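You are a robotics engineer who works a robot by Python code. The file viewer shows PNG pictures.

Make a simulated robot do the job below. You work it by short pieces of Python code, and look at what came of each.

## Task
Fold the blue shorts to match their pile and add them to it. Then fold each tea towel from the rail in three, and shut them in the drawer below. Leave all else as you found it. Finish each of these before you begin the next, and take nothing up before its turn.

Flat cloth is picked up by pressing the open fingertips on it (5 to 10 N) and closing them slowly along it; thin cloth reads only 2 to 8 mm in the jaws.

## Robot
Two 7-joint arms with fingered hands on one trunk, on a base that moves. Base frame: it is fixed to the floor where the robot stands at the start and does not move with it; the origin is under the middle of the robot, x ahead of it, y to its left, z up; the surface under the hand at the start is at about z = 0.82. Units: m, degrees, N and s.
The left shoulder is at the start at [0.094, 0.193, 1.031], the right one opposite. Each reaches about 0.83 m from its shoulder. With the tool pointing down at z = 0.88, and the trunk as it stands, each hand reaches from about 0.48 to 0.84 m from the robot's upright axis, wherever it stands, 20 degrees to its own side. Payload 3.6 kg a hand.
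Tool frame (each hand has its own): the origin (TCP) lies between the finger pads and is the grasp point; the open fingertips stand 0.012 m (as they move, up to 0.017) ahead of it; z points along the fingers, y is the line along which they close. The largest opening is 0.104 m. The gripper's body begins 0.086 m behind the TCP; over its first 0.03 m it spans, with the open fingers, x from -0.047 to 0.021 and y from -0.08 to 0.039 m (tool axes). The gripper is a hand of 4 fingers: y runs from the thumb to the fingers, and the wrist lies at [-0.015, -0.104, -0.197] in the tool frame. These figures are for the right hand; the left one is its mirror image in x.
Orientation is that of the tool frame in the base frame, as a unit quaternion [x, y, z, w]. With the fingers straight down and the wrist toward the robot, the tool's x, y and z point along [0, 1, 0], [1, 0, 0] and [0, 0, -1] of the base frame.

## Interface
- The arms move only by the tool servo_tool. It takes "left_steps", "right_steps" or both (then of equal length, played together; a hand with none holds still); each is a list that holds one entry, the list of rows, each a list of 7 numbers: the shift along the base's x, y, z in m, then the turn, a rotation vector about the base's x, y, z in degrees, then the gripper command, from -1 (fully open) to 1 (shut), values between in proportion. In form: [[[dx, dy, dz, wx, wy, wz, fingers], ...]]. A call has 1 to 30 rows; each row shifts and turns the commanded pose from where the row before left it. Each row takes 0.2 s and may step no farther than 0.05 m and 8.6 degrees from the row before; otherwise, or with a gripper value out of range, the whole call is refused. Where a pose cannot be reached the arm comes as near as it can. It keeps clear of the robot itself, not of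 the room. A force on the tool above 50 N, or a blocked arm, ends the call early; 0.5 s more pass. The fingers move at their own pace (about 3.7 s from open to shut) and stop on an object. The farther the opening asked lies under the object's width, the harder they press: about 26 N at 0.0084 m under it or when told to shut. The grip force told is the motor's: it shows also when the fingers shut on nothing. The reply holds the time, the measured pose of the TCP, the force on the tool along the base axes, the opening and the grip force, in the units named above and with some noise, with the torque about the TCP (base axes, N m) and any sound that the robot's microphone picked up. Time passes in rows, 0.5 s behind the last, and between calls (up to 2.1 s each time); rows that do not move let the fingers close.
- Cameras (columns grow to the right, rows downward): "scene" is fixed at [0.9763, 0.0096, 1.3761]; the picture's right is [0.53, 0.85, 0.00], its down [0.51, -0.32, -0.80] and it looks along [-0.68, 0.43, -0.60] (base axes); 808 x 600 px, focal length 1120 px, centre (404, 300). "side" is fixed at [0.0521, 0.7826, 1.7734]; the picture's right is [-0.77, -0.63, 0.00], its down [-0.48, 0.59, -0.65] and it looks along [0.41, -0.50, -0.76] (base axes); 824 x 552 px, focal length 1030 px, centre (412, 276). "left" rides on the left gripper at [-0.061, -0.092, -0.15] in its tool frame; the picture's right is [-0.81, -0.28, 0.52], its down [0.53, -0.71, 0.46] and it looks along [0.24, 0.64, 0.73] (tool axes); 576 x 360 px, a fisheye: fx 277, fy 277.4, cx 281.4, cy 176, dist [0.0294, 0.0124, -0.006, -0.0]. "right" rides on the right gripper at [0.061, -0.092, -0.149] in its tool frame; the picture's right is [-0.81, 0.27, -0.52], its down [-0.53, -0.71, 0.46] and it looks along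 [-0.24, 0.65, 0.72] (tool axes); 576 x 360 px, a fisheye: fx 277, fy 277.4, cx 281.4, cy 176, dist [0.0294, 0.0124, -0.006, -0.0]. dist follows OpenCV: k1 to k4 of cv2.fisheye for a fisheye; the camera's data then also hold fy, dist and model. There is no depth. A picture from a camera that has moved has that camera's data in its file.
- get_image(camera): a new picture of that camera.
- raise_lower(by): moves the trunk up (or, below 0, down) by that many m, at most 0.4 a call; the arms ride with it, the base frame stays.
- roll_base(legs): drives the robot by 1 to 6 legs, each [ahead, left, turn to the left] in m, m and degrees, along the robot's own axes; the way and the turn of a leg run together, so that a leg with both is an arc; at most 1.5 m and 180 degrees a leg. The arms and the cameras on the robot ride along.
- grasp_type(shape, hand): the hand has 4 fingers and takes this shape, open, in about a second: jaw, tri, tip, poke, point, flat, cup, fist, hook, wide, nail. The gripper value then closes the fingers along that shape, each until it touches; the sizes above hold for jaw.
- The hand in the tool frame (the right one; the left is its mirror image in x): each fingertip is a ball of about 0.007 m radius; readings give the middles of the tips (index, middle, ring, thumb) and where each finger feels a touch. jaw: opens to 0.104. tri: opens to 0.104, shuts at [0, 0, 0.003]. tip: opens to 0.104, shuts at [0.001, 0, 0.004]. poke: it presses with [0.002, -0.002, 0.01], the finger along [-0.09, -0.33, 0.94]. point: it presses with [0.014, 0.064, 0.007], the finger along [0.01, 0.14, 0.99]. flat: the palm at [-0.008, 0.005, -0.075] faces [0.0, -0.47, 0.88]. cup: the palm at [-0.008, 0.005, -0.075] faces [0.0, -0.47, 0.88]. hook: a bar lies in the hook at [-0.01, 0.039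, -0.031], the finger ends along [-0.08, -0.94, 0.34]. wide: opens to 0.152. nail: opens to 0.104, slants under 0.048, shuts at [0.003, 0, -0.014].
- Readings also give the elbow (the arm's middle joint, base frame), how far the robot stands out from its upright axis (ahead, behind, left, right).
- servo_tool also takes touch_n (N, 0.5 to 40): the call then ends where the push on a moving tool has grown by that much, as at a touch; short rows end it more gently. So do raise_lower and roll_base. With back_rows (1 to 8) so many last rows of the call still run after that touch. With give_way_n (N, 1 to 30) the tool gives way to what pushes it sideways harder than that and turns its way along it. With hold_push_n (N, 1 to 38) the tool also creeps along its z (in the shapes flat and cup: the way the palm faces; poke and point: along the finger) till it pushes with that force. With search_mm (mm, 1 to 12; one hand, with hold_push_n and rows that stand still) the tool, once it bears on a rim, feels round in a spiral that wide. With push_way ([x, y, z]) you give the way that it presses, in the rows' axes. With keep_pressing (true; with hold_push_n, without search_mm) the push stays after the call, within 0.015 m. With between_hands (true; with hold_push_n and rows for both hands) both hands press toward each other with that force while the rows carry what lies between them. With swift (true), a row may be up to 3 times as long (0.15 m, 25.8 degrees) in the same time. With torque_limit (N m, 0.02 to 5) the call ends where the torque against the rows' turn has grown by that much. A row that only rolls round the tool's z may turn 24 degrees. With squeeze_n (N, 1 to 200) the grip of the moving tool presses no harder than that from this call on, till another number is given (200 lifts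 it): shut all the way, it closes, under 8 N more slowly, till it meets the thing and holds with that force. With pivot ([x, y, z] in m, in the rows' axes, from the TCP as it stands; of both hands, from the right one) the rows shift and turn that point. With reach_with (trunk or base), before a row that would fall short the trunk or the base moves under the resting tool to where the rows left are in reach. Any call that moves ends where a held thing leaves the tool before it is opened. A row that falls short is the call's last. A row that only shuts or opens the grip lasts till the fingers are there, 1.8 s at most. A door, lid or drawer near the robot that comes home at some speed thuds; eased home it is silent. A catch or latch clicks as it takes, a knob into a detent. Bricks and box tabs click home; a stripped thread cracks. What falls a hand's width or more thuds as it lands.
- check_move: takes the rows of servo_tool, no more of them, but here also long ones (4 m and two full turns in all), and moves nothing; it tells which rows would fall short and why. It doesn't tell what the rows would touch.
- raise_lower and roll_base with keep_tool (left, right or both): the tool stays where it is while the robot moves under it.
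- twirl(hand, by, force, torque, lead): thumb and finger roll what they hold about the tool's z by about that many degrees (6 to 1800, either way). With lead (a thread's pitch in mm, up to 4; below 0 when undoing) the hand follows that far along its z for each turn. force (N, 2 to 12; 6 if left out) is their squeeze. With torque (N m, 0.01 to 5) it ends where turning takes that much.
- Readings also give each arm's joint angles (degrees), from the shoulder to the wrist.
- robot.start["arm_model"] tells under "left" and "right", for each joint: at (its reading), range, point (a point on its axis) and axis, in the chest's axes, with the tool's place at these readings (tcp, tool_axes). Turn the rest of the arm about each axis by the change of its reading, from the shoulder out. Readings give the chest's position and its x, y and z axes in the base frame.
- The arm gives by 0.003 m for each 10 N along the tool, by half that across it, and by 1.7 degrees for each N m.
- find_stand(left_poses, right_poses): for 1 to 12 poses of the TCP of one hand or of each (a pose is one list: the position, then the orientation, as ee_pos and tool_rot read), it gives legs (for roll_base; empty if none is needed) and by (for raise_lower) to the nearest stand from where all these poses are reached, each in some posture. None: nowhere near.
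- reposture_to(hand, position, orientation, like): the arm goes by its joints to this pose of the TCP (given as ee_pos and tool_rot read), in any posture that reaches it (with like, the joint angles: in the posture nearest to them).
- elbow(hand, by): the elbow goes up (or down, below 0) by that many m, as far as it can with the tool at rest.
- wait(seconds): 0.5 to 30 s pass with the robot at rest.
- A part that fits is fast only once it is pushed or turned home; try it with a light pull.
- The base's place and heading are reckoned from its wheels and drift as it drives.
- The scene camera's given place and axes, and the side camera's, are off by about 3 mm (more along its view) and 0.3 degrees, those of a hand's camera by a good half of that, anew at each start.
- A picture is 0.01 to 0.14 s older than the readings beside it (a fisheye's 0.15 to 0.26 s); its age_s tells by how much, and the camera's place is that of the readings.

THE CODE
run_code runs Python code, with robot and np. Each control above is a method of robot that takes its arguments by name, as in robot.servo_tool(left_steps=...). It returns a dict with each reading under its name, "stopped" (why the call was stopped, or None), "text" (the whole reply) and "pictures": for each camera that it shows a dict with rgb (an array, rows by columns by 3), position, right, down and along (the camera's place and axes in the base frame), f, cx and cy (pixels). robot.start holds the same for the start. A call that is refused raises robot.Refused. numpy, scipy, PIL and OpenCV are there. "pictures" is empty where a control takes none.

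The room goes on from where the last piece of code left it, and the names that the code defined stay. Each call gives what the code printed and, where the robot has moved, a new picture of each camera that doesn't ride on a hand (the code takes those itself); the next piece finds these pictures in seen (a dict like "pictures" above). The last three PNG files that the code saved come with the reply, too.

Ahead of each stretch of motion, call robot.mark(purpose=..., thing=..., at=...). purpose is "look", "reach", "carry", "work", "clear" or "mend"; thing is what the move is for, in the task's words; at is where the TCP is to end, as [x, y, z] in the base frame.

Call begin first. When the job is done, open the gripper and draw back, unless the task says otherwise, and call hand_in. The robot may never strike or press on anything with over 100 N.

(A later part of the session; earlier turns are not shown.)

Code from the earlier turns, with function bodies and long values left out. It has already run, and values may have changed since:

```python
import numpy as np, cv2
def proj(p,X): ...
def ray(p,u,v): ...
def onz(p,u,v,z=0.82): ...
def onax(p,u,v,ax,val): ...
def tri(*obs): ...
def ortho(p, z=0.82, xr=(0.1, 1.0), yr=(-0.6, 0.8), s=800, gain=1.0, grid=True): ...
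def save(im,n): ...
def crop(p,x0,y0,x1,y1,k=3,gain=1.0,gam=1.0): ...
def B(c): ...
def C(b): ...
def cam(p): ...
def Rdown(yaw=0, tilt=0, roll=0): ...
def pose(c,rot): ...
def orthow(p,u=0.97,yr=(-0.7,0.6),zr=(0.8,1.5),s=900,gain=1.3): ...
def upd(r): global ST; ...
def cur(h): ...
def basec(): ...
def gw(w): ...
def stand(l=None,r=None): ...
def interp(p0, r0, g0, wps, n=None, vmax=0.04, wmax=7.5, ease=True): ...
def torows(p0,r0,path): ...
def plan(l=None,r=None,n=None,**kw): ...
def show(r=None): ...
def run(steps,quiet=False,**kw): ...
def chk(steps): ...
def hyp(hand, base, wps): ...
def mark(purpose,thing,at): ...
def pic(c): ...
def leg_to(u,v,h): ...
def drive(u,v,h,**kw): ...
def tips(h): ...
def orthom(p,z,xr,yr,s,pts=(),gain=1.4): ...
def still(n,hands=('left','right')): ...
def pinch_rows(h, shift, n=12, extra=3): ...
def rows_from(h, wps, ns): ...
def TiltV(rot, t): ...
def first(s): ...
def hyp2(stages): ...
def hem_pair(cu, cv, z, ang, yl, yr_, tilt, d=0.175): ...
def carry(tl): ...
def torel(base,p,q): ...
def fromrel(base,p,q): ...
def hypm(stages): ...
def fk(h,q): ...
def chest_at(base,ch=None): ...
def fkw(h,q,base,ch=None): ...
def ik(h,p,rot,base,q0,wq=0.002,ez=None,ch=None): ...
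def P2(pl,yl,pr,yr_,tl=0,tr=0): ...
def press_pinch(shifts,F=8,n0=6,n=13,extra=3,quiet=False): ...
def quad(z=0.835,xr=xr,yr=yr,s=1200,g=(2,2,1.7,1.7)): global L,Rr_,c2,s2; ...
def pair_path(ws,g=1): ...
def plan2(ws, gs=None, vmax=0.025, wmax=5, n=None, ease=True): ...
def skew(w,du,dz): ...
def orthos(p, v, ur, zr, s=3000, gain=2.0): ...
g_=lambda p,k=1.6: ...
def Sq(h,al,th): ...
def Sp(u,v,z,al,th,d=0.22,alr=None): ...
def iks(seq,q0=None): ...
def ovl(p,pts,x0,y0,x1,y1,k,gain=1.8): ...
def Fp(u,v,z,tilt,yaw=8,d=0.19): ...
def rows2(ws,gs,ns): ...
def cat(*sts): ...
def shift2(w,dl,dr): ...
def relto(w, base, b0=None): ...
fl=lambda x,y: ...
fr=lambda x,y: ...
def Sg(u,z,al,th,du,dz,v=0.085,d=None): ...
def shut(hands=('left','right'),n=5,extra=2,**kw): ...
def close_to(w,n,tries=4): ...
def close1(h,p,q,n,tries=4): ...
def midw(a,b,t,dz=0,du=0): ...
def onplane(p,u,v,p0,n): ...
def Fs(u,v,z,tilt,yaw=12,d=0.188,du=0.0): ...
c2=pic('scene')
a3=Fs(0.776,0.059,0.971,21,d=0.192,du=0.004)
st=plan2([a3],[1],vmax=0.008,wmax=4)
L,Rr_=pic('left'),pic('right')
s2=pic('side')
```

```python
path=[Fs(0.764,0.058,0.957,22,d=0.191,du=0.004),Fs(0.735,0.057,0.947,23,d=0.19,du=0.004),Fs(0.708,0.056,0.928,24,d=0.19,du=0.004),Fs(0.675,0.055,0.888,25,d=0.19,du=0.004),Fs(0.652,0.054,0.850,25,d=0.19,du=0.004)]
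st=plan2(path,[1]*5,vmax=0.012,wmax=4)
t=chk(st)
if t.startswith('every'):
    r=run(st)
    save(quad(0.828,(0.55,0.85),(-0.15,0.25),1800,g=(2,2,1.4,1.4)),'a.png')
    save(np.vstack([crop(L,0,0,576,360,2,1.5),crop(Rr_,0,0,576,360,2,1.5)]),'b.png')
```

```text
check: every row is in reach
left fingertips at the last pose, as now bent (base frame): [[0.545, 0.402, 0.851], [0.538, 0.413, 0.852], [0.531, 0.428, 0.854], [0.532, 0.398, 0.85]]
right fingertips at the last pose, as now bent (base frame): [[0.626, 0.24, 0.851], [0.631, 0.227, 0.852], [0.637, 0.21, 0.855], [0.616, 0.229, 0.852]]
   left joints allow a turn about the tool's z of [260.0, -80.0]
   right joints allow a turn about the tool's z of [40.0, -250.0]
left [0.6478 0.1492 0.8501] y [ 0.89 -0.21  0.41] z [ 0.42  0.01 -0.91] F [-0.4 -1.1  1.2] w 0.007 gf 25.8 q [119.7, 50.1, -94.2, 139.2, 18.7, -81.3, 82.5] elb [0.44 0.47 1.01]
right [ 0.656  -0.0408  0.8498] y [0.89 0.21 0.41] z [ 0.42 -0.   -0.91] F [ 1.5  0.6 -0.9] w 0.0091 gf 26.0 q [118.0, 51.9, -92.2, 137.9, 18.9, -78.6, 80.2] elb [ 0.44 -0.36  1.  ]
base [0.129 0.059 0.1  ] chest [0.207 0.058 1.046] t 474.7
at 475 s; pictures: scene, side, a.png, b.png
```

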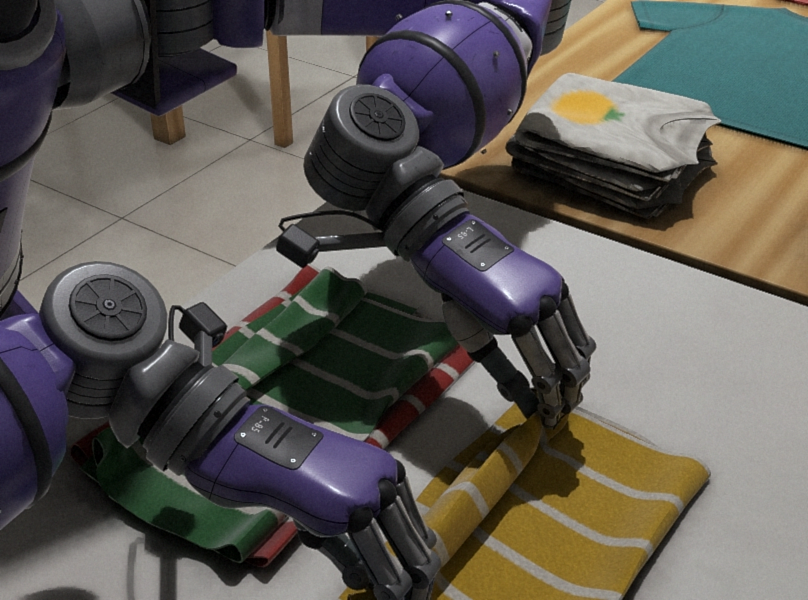

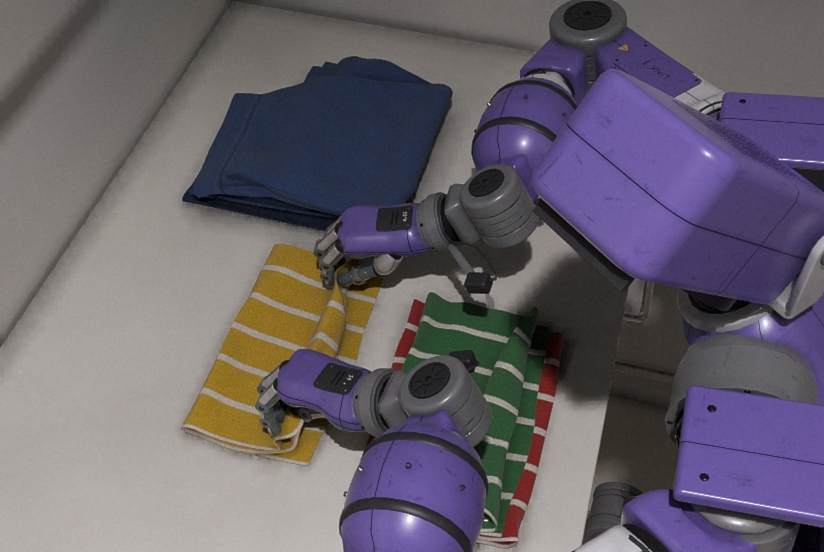

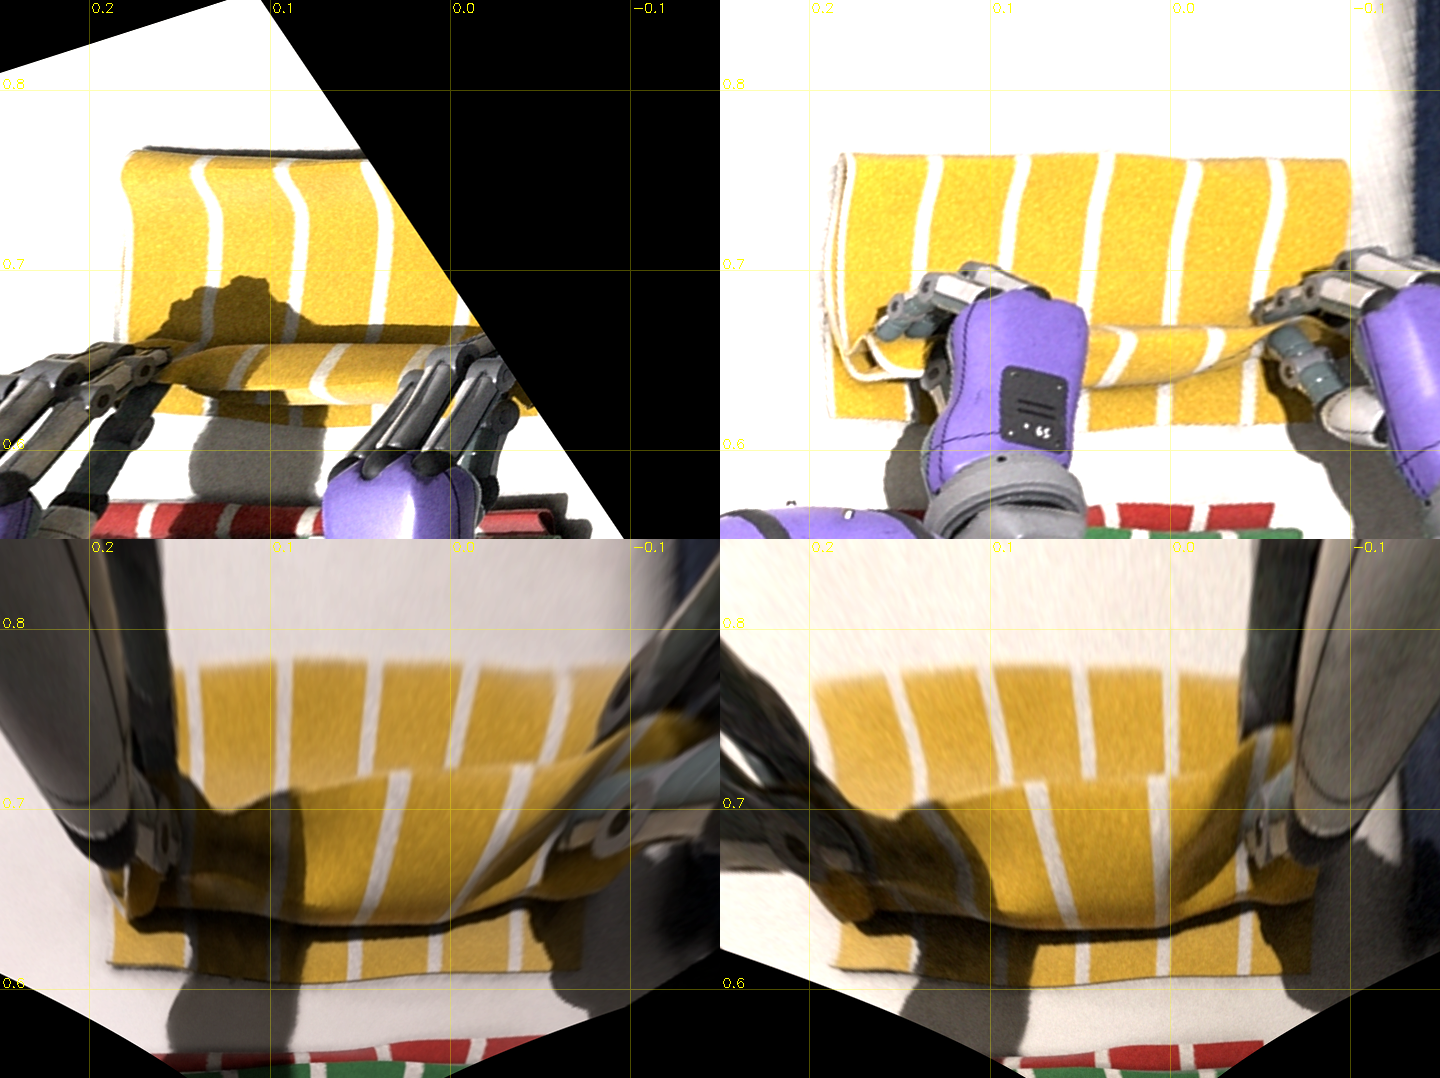

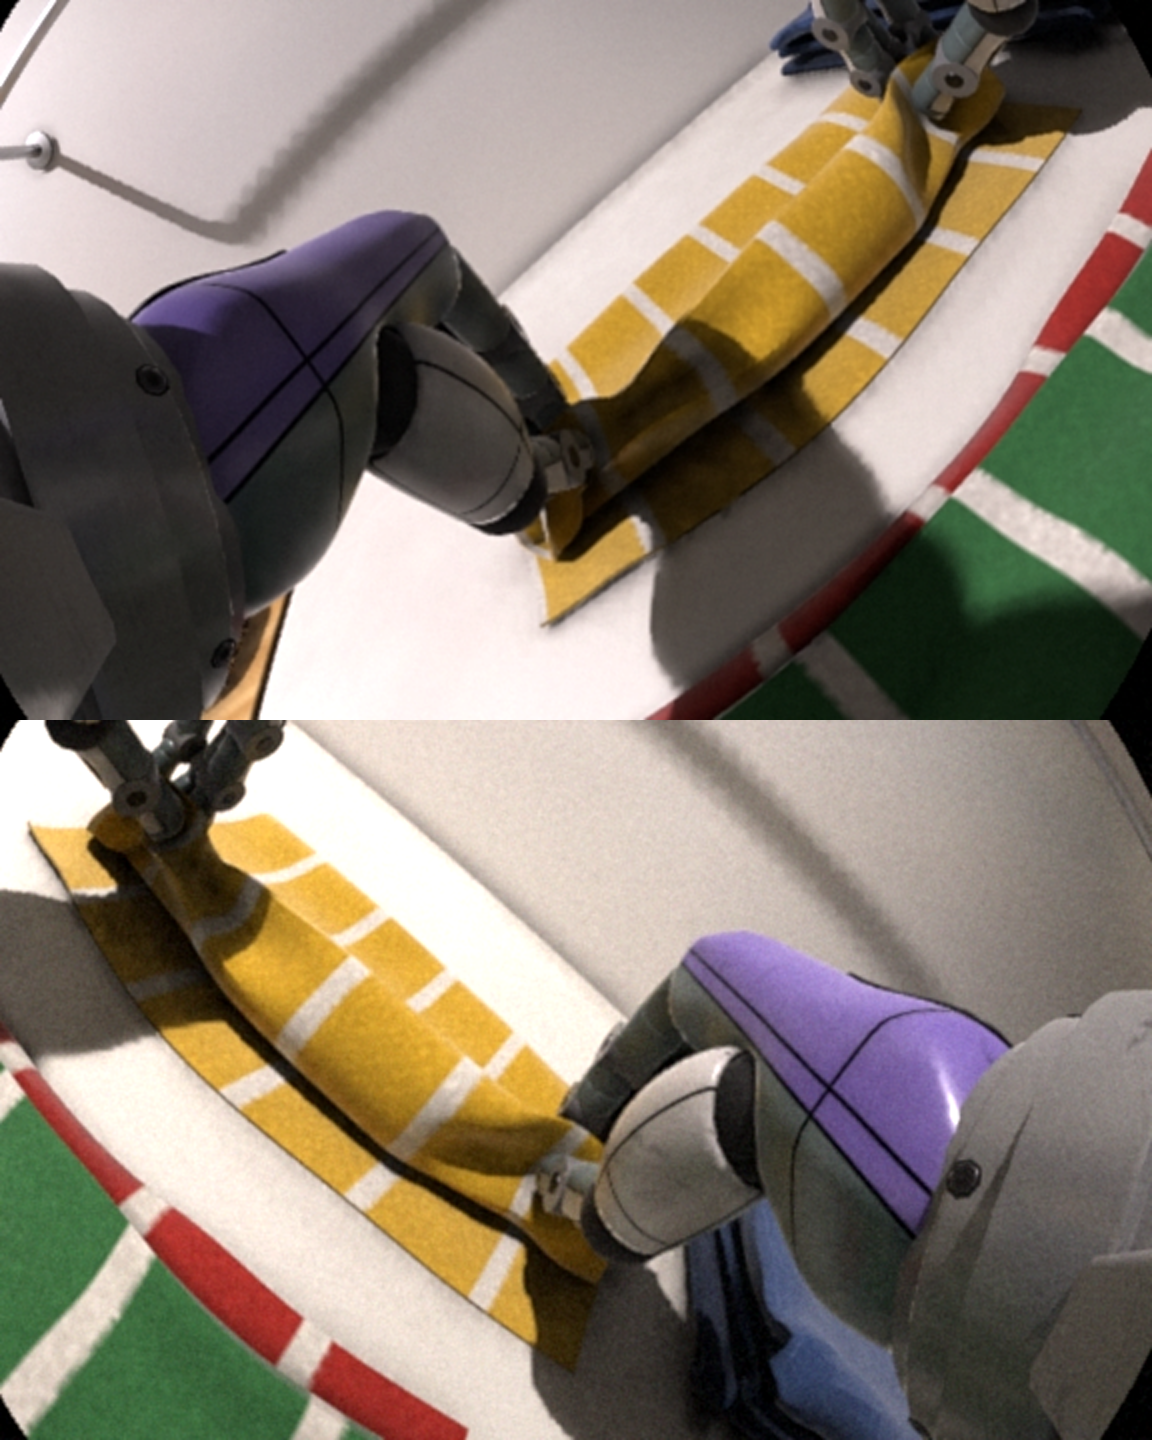

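```python
w1=Fs(0.643,0.054,0.844,15,d=0.19,du=0.003)
w2=Fs(0.626,0.054,0.840,6,d=0.191,du=0.002)
w3=Fs(0.601,0.054,0.841,-2,d=0.191,du=0.0)
w4=Fs(0.598,0.056,0.895,-4,d=0.195)
st=rows2([w1,w2,w3,w4],[1,gw(0.024),gw(0.026),gw(0.035)],[3,6,5,4])
t=chk(st)
if t.startswith('every'):
    mark('clear','yellow tea towel',w4[0])
    r=run(st)
    save(quad(0.828,(0.35,0.82),(-0.15,0.25),1500,g=(2,2,1.4,1.4)),'a.png')
    save(np.vstack([crop(L,0,0,576,360,2,1.5),crop(Rr_,0,0,576,360,2,1.5)]),'b.png')
```

```text
check: every row is in reach
left fingertips at the last pose, as now bent (base frame): [[0.497, 0.385, 0.89], [0.49, 0.396, 0.891], [0.484, 0.412, 0.893], [0.485, 0.382, 0.895]]
right fingertips at the last pose, as now bent (base frame): [[0.573, 0.215, 0.89], [0.579, 0.202, 0.891], [0.586, 0.186, 0.894], [0.564, 0.205, 0.897]]
   left joints allow a turn about the tool's z of [220.0, -140.0]
   right joints allow a turn about the tool's z of [140.0, -220.0]
left [0.5979 0.1539 0.8946] y [ 0.98 -0.21 -0.06] z [-0.06 -0.01 -1.  ] F [-0.3 -0.1 -0.5] w 0.0324 gf 0.1 q [132.6, 49.9, -83.4, 131.2, 69.7, -83.3, 70.5] elb [0.44 0.47 1.06]
right [ 0.5983 -0.0416  0.8953] y [ 0.98  0.21 -0.06] z [-0.06 -0.   -1.  ] F [ 1.3  0.3 -0.6] w 0.0343 gf 0.1 q [130.8, 50.2, -81.2, 131.2, 69.4, -84.8, 69.6] elb [ 0.44 -0.36  1.06]
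base [0.129 0.059 0.1  ] chest [0.207 0.058 1.046] t 478.9
at 479 s; pictures: scene, side, a.png, b.png
```

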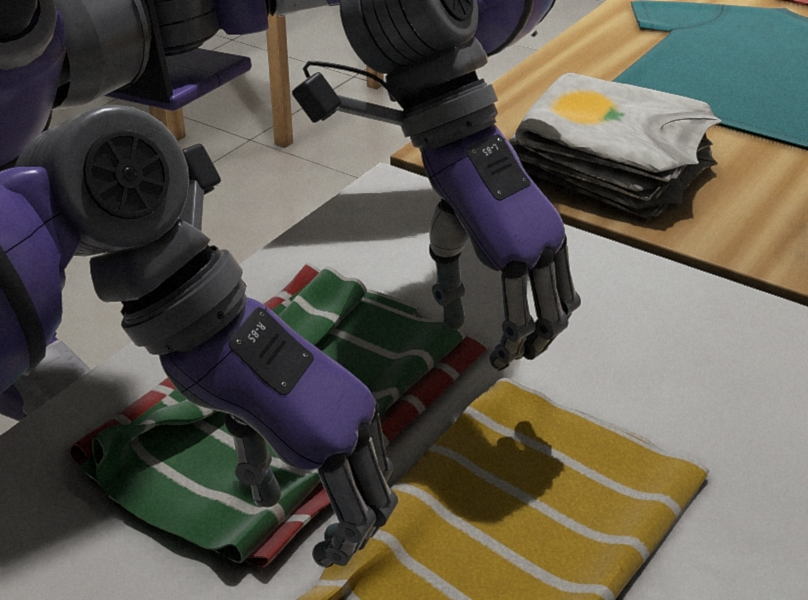

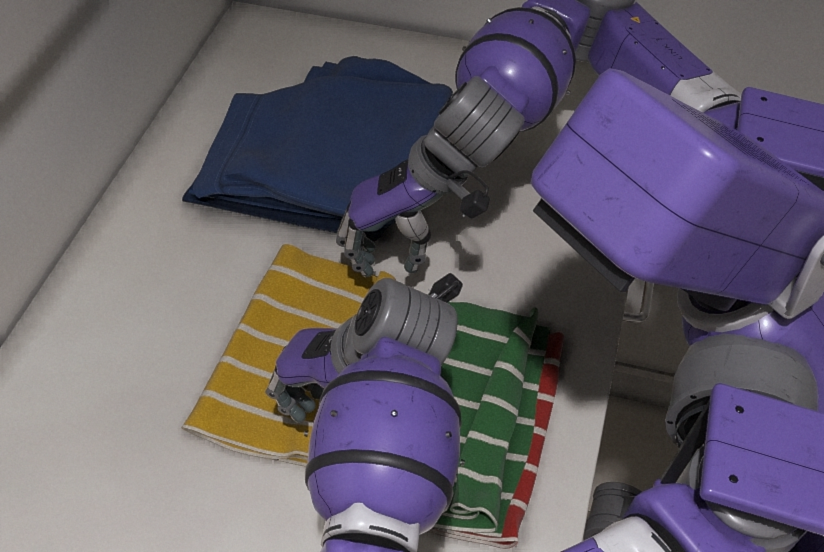

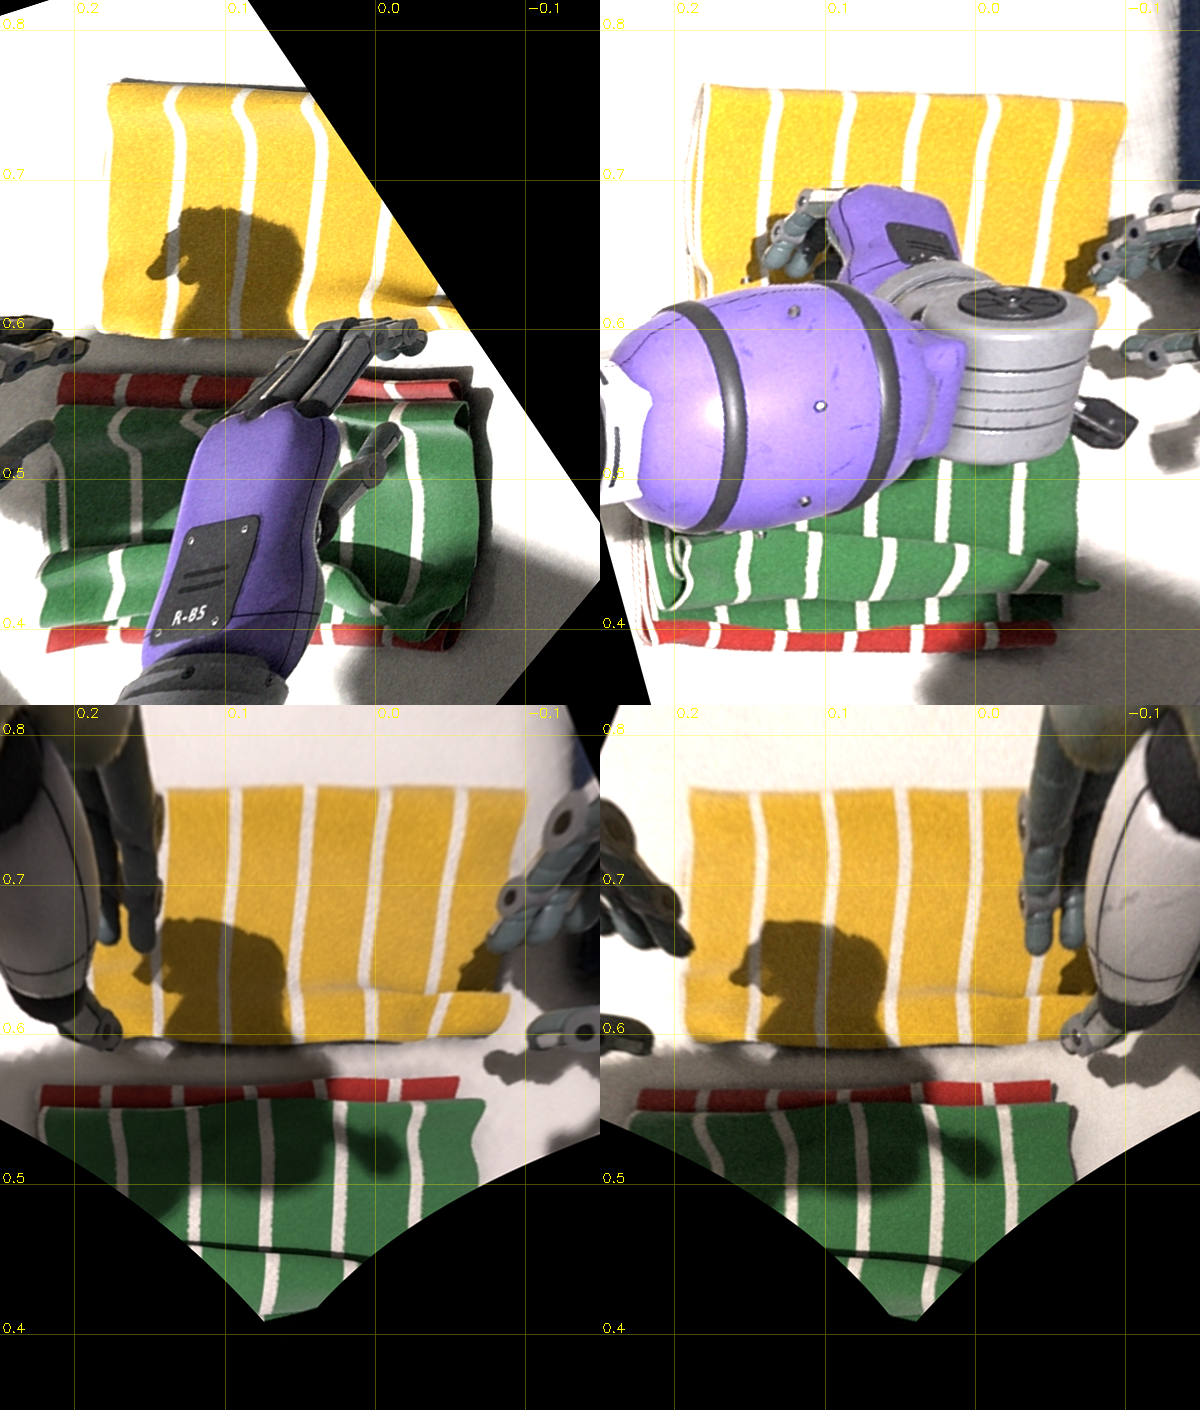

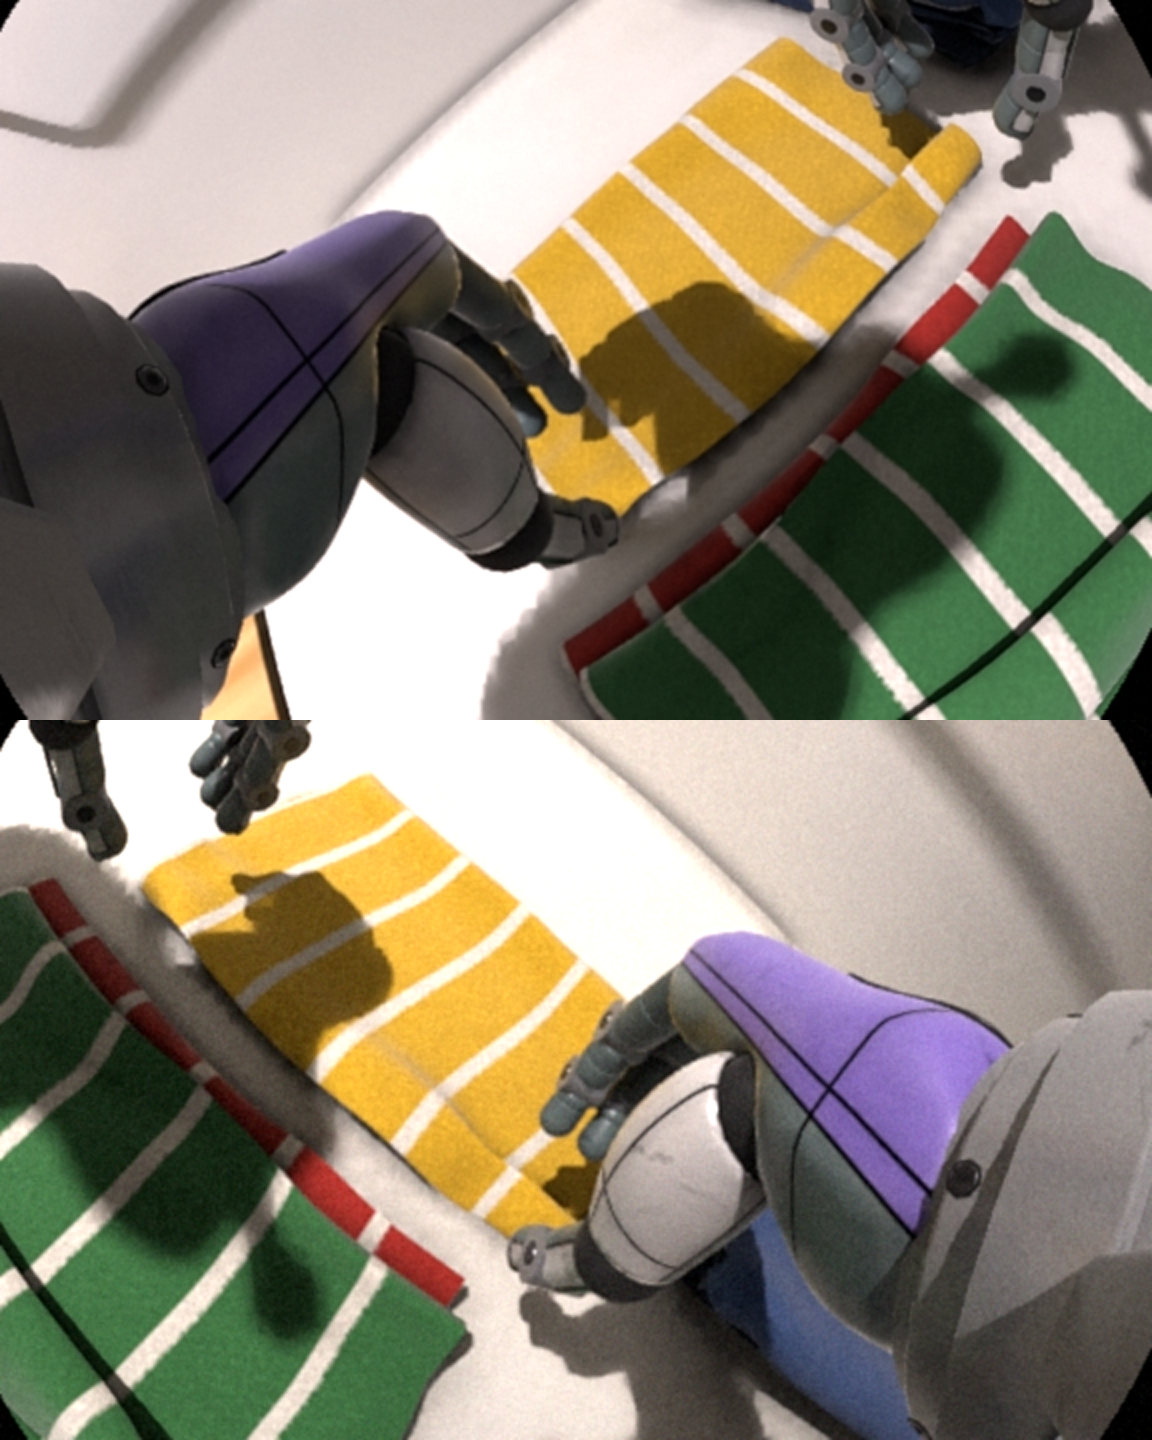

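```python
mark('mend','green tea towel',[0.41,0.17,0.895])
r=drive(-0.062,0.075,0)
save(quad(0.845,(0.34,0.62),(-0.10,0.26),2000,g=(2,2,1.6,1.6)),'a.png')
save(np.vstack([crop(L,0,0,576,360,2,1.5),crop(Rr_,0,0,576,360,2,1.5)]),'b.png')
```

```text
left [0.4091 0.1672 0.8942] y [ 0.97 -0.21 -0.07] z [-0.07 -0.   -1.  ] F [-0.3 -0.1 -0.3] w 0.0324 gf 0.0 q [132.6, 49.8, -83.4, 131.0, 69.8, -83.3, 70.4] elb [0.26 0.48 1.06]
right [ 0.4085 -0.0282  0.895 ] y [ 0.98  0.2  -0.07] z [-0.07 -0.   -1.  ] F [ 1.   0.3 -0.7] w 0.0343 gf 0.0 q [130.8, 50.2, -81.2, 131.0, 69.6, -84.8, 69.4] elb [ 0.25 -0.34  1.06]
base [-0.057  0.075 -0.3  ] chest [0.017 0.073 1.046] t 480.9
at 481 s; pictures: scene, side, a.png, b.png
```

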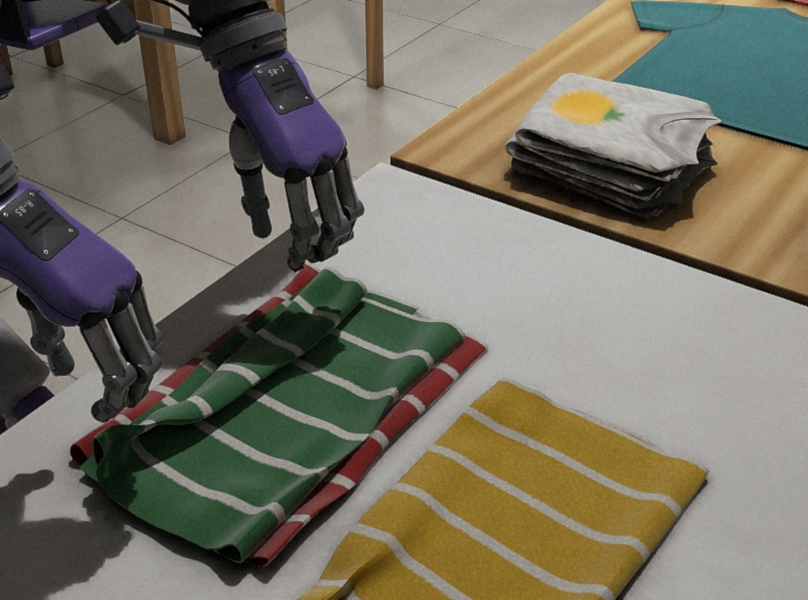

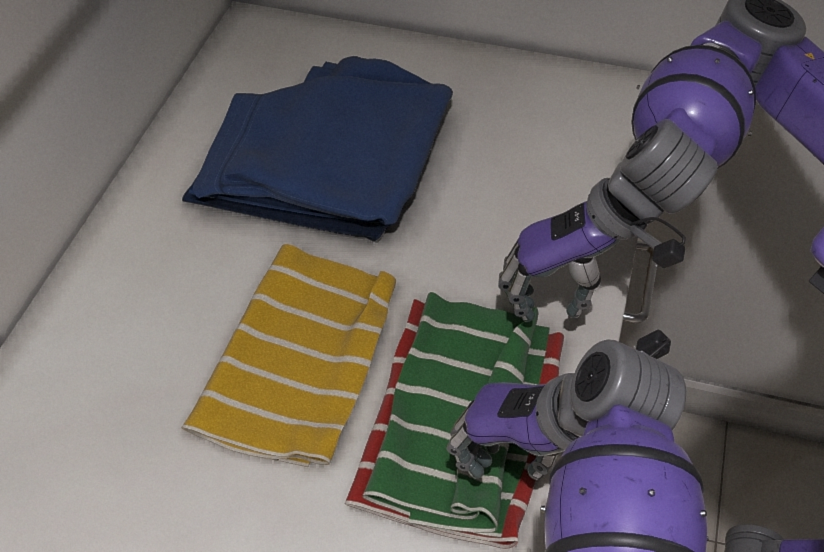

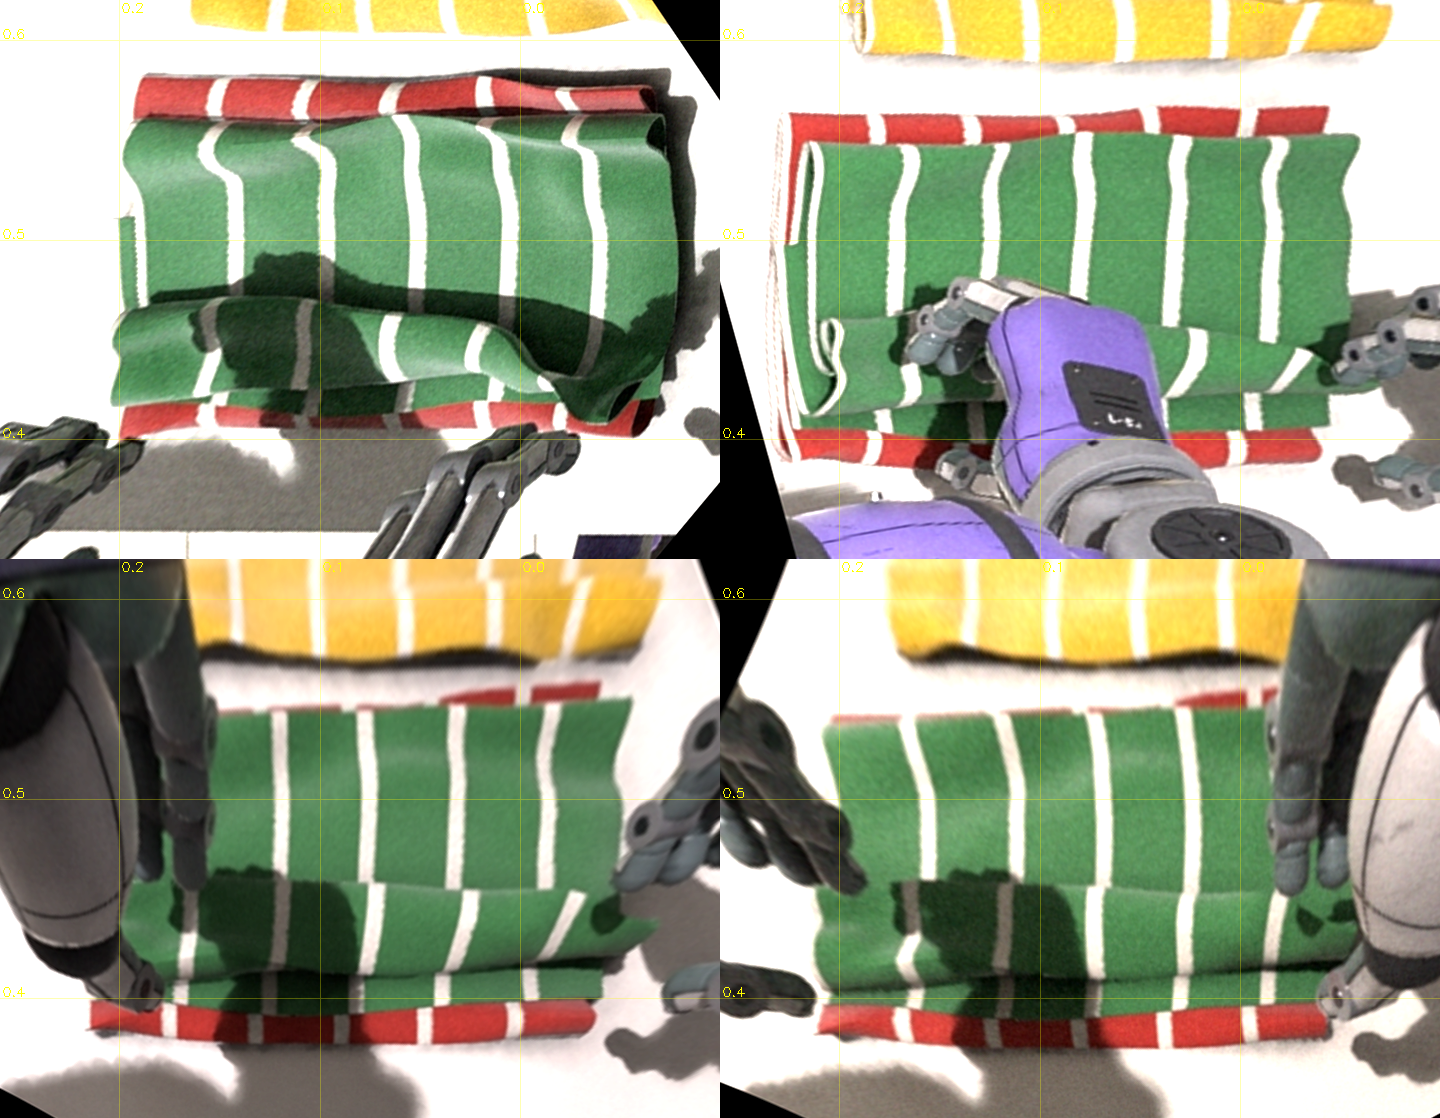

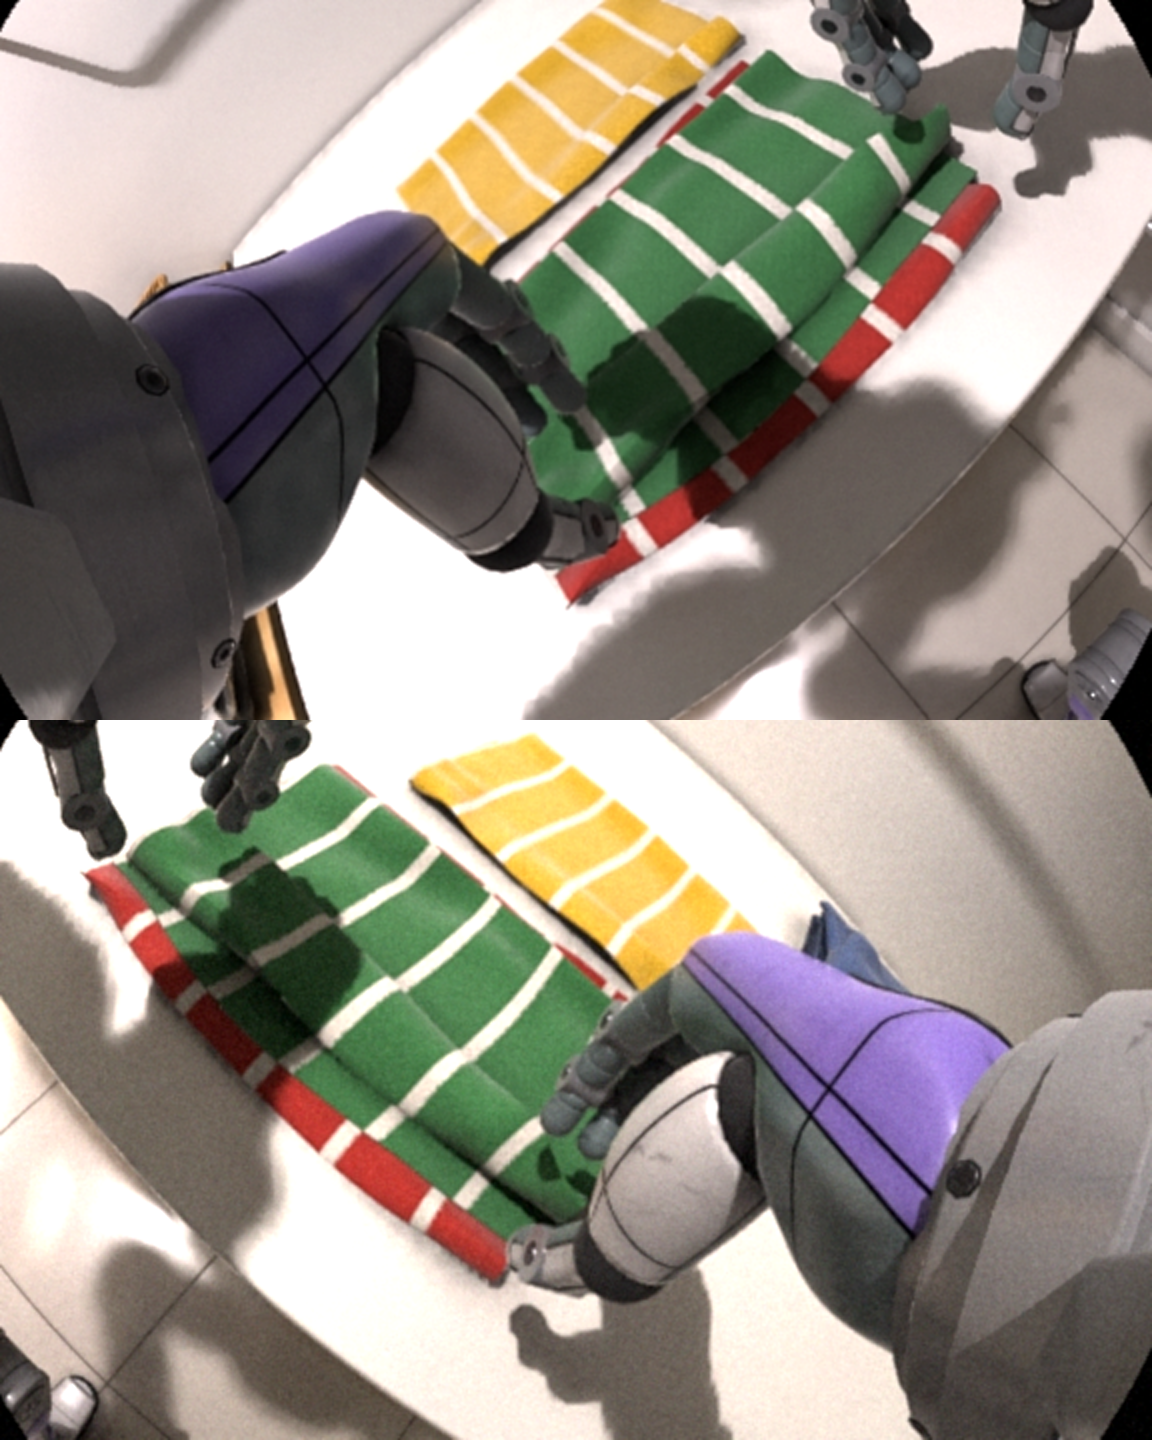

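```python
def Ft(ut,zt,tilt,w,v=0.075,d=0.16,yaw=6,du=0.0):
    # pose pair placed by the middle fingertips' u and z
    P=Fp(0,v,0,tilt,yaw,d); out=[]
    for (p,q),s in zip(((P[0],P[1]),(P[2],P[3])),(1,-1)):
        o=q.apply([s*0.003,w/2+0.007,0.0035])
        out+=[np.array([ut-o[0]-s*du,p[1],zt-o[2]]),q]
    return tuple(out)
W=0.088
pts=[(0.478,0.872,-12),(0.480,0.841,-14),(0.452,0.840,-14),(0.436,0.849,-13),(0.419,0.857,-12),(0.402,0.855,-12),(0.394,0.846,-12)]
ws=[Ft(u,z,t,W,v=0.072,d=0.15) for u,z,t in pts]
iks([(tuple(basec().round(3).tolist()),[ws[1],ws[-1]])])
st=rows2(ws,[gw(W)]*7,[9,4,4,2,2,2,2])
t=chk(st)
if t.startswith('every'):
    r=run(st)
    print(tips('left').round(3),tips('right').round(3))
    save(quad(0.845,(0.34,0.62),(-0.10,0.26),2000,g=(2,2,1.6,1.6)),'a.png')
    save(np.vstack([crop(L,0,0,576,360,2,1.5),crop(Rr_,0,0,576,360,2,1.5)]),'b.png')
```

```text
(-0.057, 0.075, -0.3) [0.43 0.07 0.86] [130, 41, -86, 119, 74, -86, 73] e0.0 el[0.29 0.45 1.05] | [128, 41, -84, 119, 73, -87, 71] e0.0 el[ 0.29 -0.3   1.04]
(-0.057, 0.075, -0.3) [0.34 0.07 0.86] [131, 44, -85, 138, 74, -91, 89] e0.0 el[0.28 0.46 1.06] | [129, 44, -83, 138, 73, -92, 87] e0.0 el[ 0.28 -0.32  1.05]
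check: every row is in reach
left fingertips at the last pose, as now bent (base frame): [[0.279, 0.275, 0.852], [0.274, 0.292, 0.851], [0.27, 0.308, 0.854], [0.231, 0.266, 0.863]]
right fingertips at the last pose, as now bent (base frame): [[0.333, 0.154, 0.852], [0.341, 0.14, 0.851], [0.351, 0.126, 0.855], [0.295, 0.124, 0.863]]
   left joints allow a turn about the tool's z of [240.0, -130.0]
   right joints allow a turn about the tool's z of [130.0, -240.0]
left [0.3439 0.1465 0.8602] y [ 0.97 -0.11 -0.21] z [-0.21  0.   -0.98] F [ 0.1  0.2 -0.9] w 0.09 gf 0.1 q [130.8, 44.0, -85.4, 137.8, 73.0, -90.8, 87.7] elb [0.28 0.46 1.06]
right [ 0.3454 -0.0024  0.8599] y [ 0.97  0.11 -0.21] z [-0.21 -0.   -0.98] F [ 0.9  0.8 -0.7] w 0.0895 gf 0.1 q [128.4, 43.9, -83.0, 137.3, 72.5, -92.1, 86.4] elb [ 0.28 -0.32  1.05]
base [-0.058  0.075 -0.3  ] chest [0.017 0.073 1.046] t 487.0
[[0.392 0.135 0.845]
 [0.394 0.153 0.846]
 [0.398 0.167 0.849]
 [0.294 0.152 0.866]] [[ 0.394  0.009  0.845]
 [ 0.396 -0.009  0.845]
 [ 0.398 -0.024  0.849]
 [ 0.295 -0.008  0.869]]
at 487 s; pictures: scene, side, a.png, b.png
```

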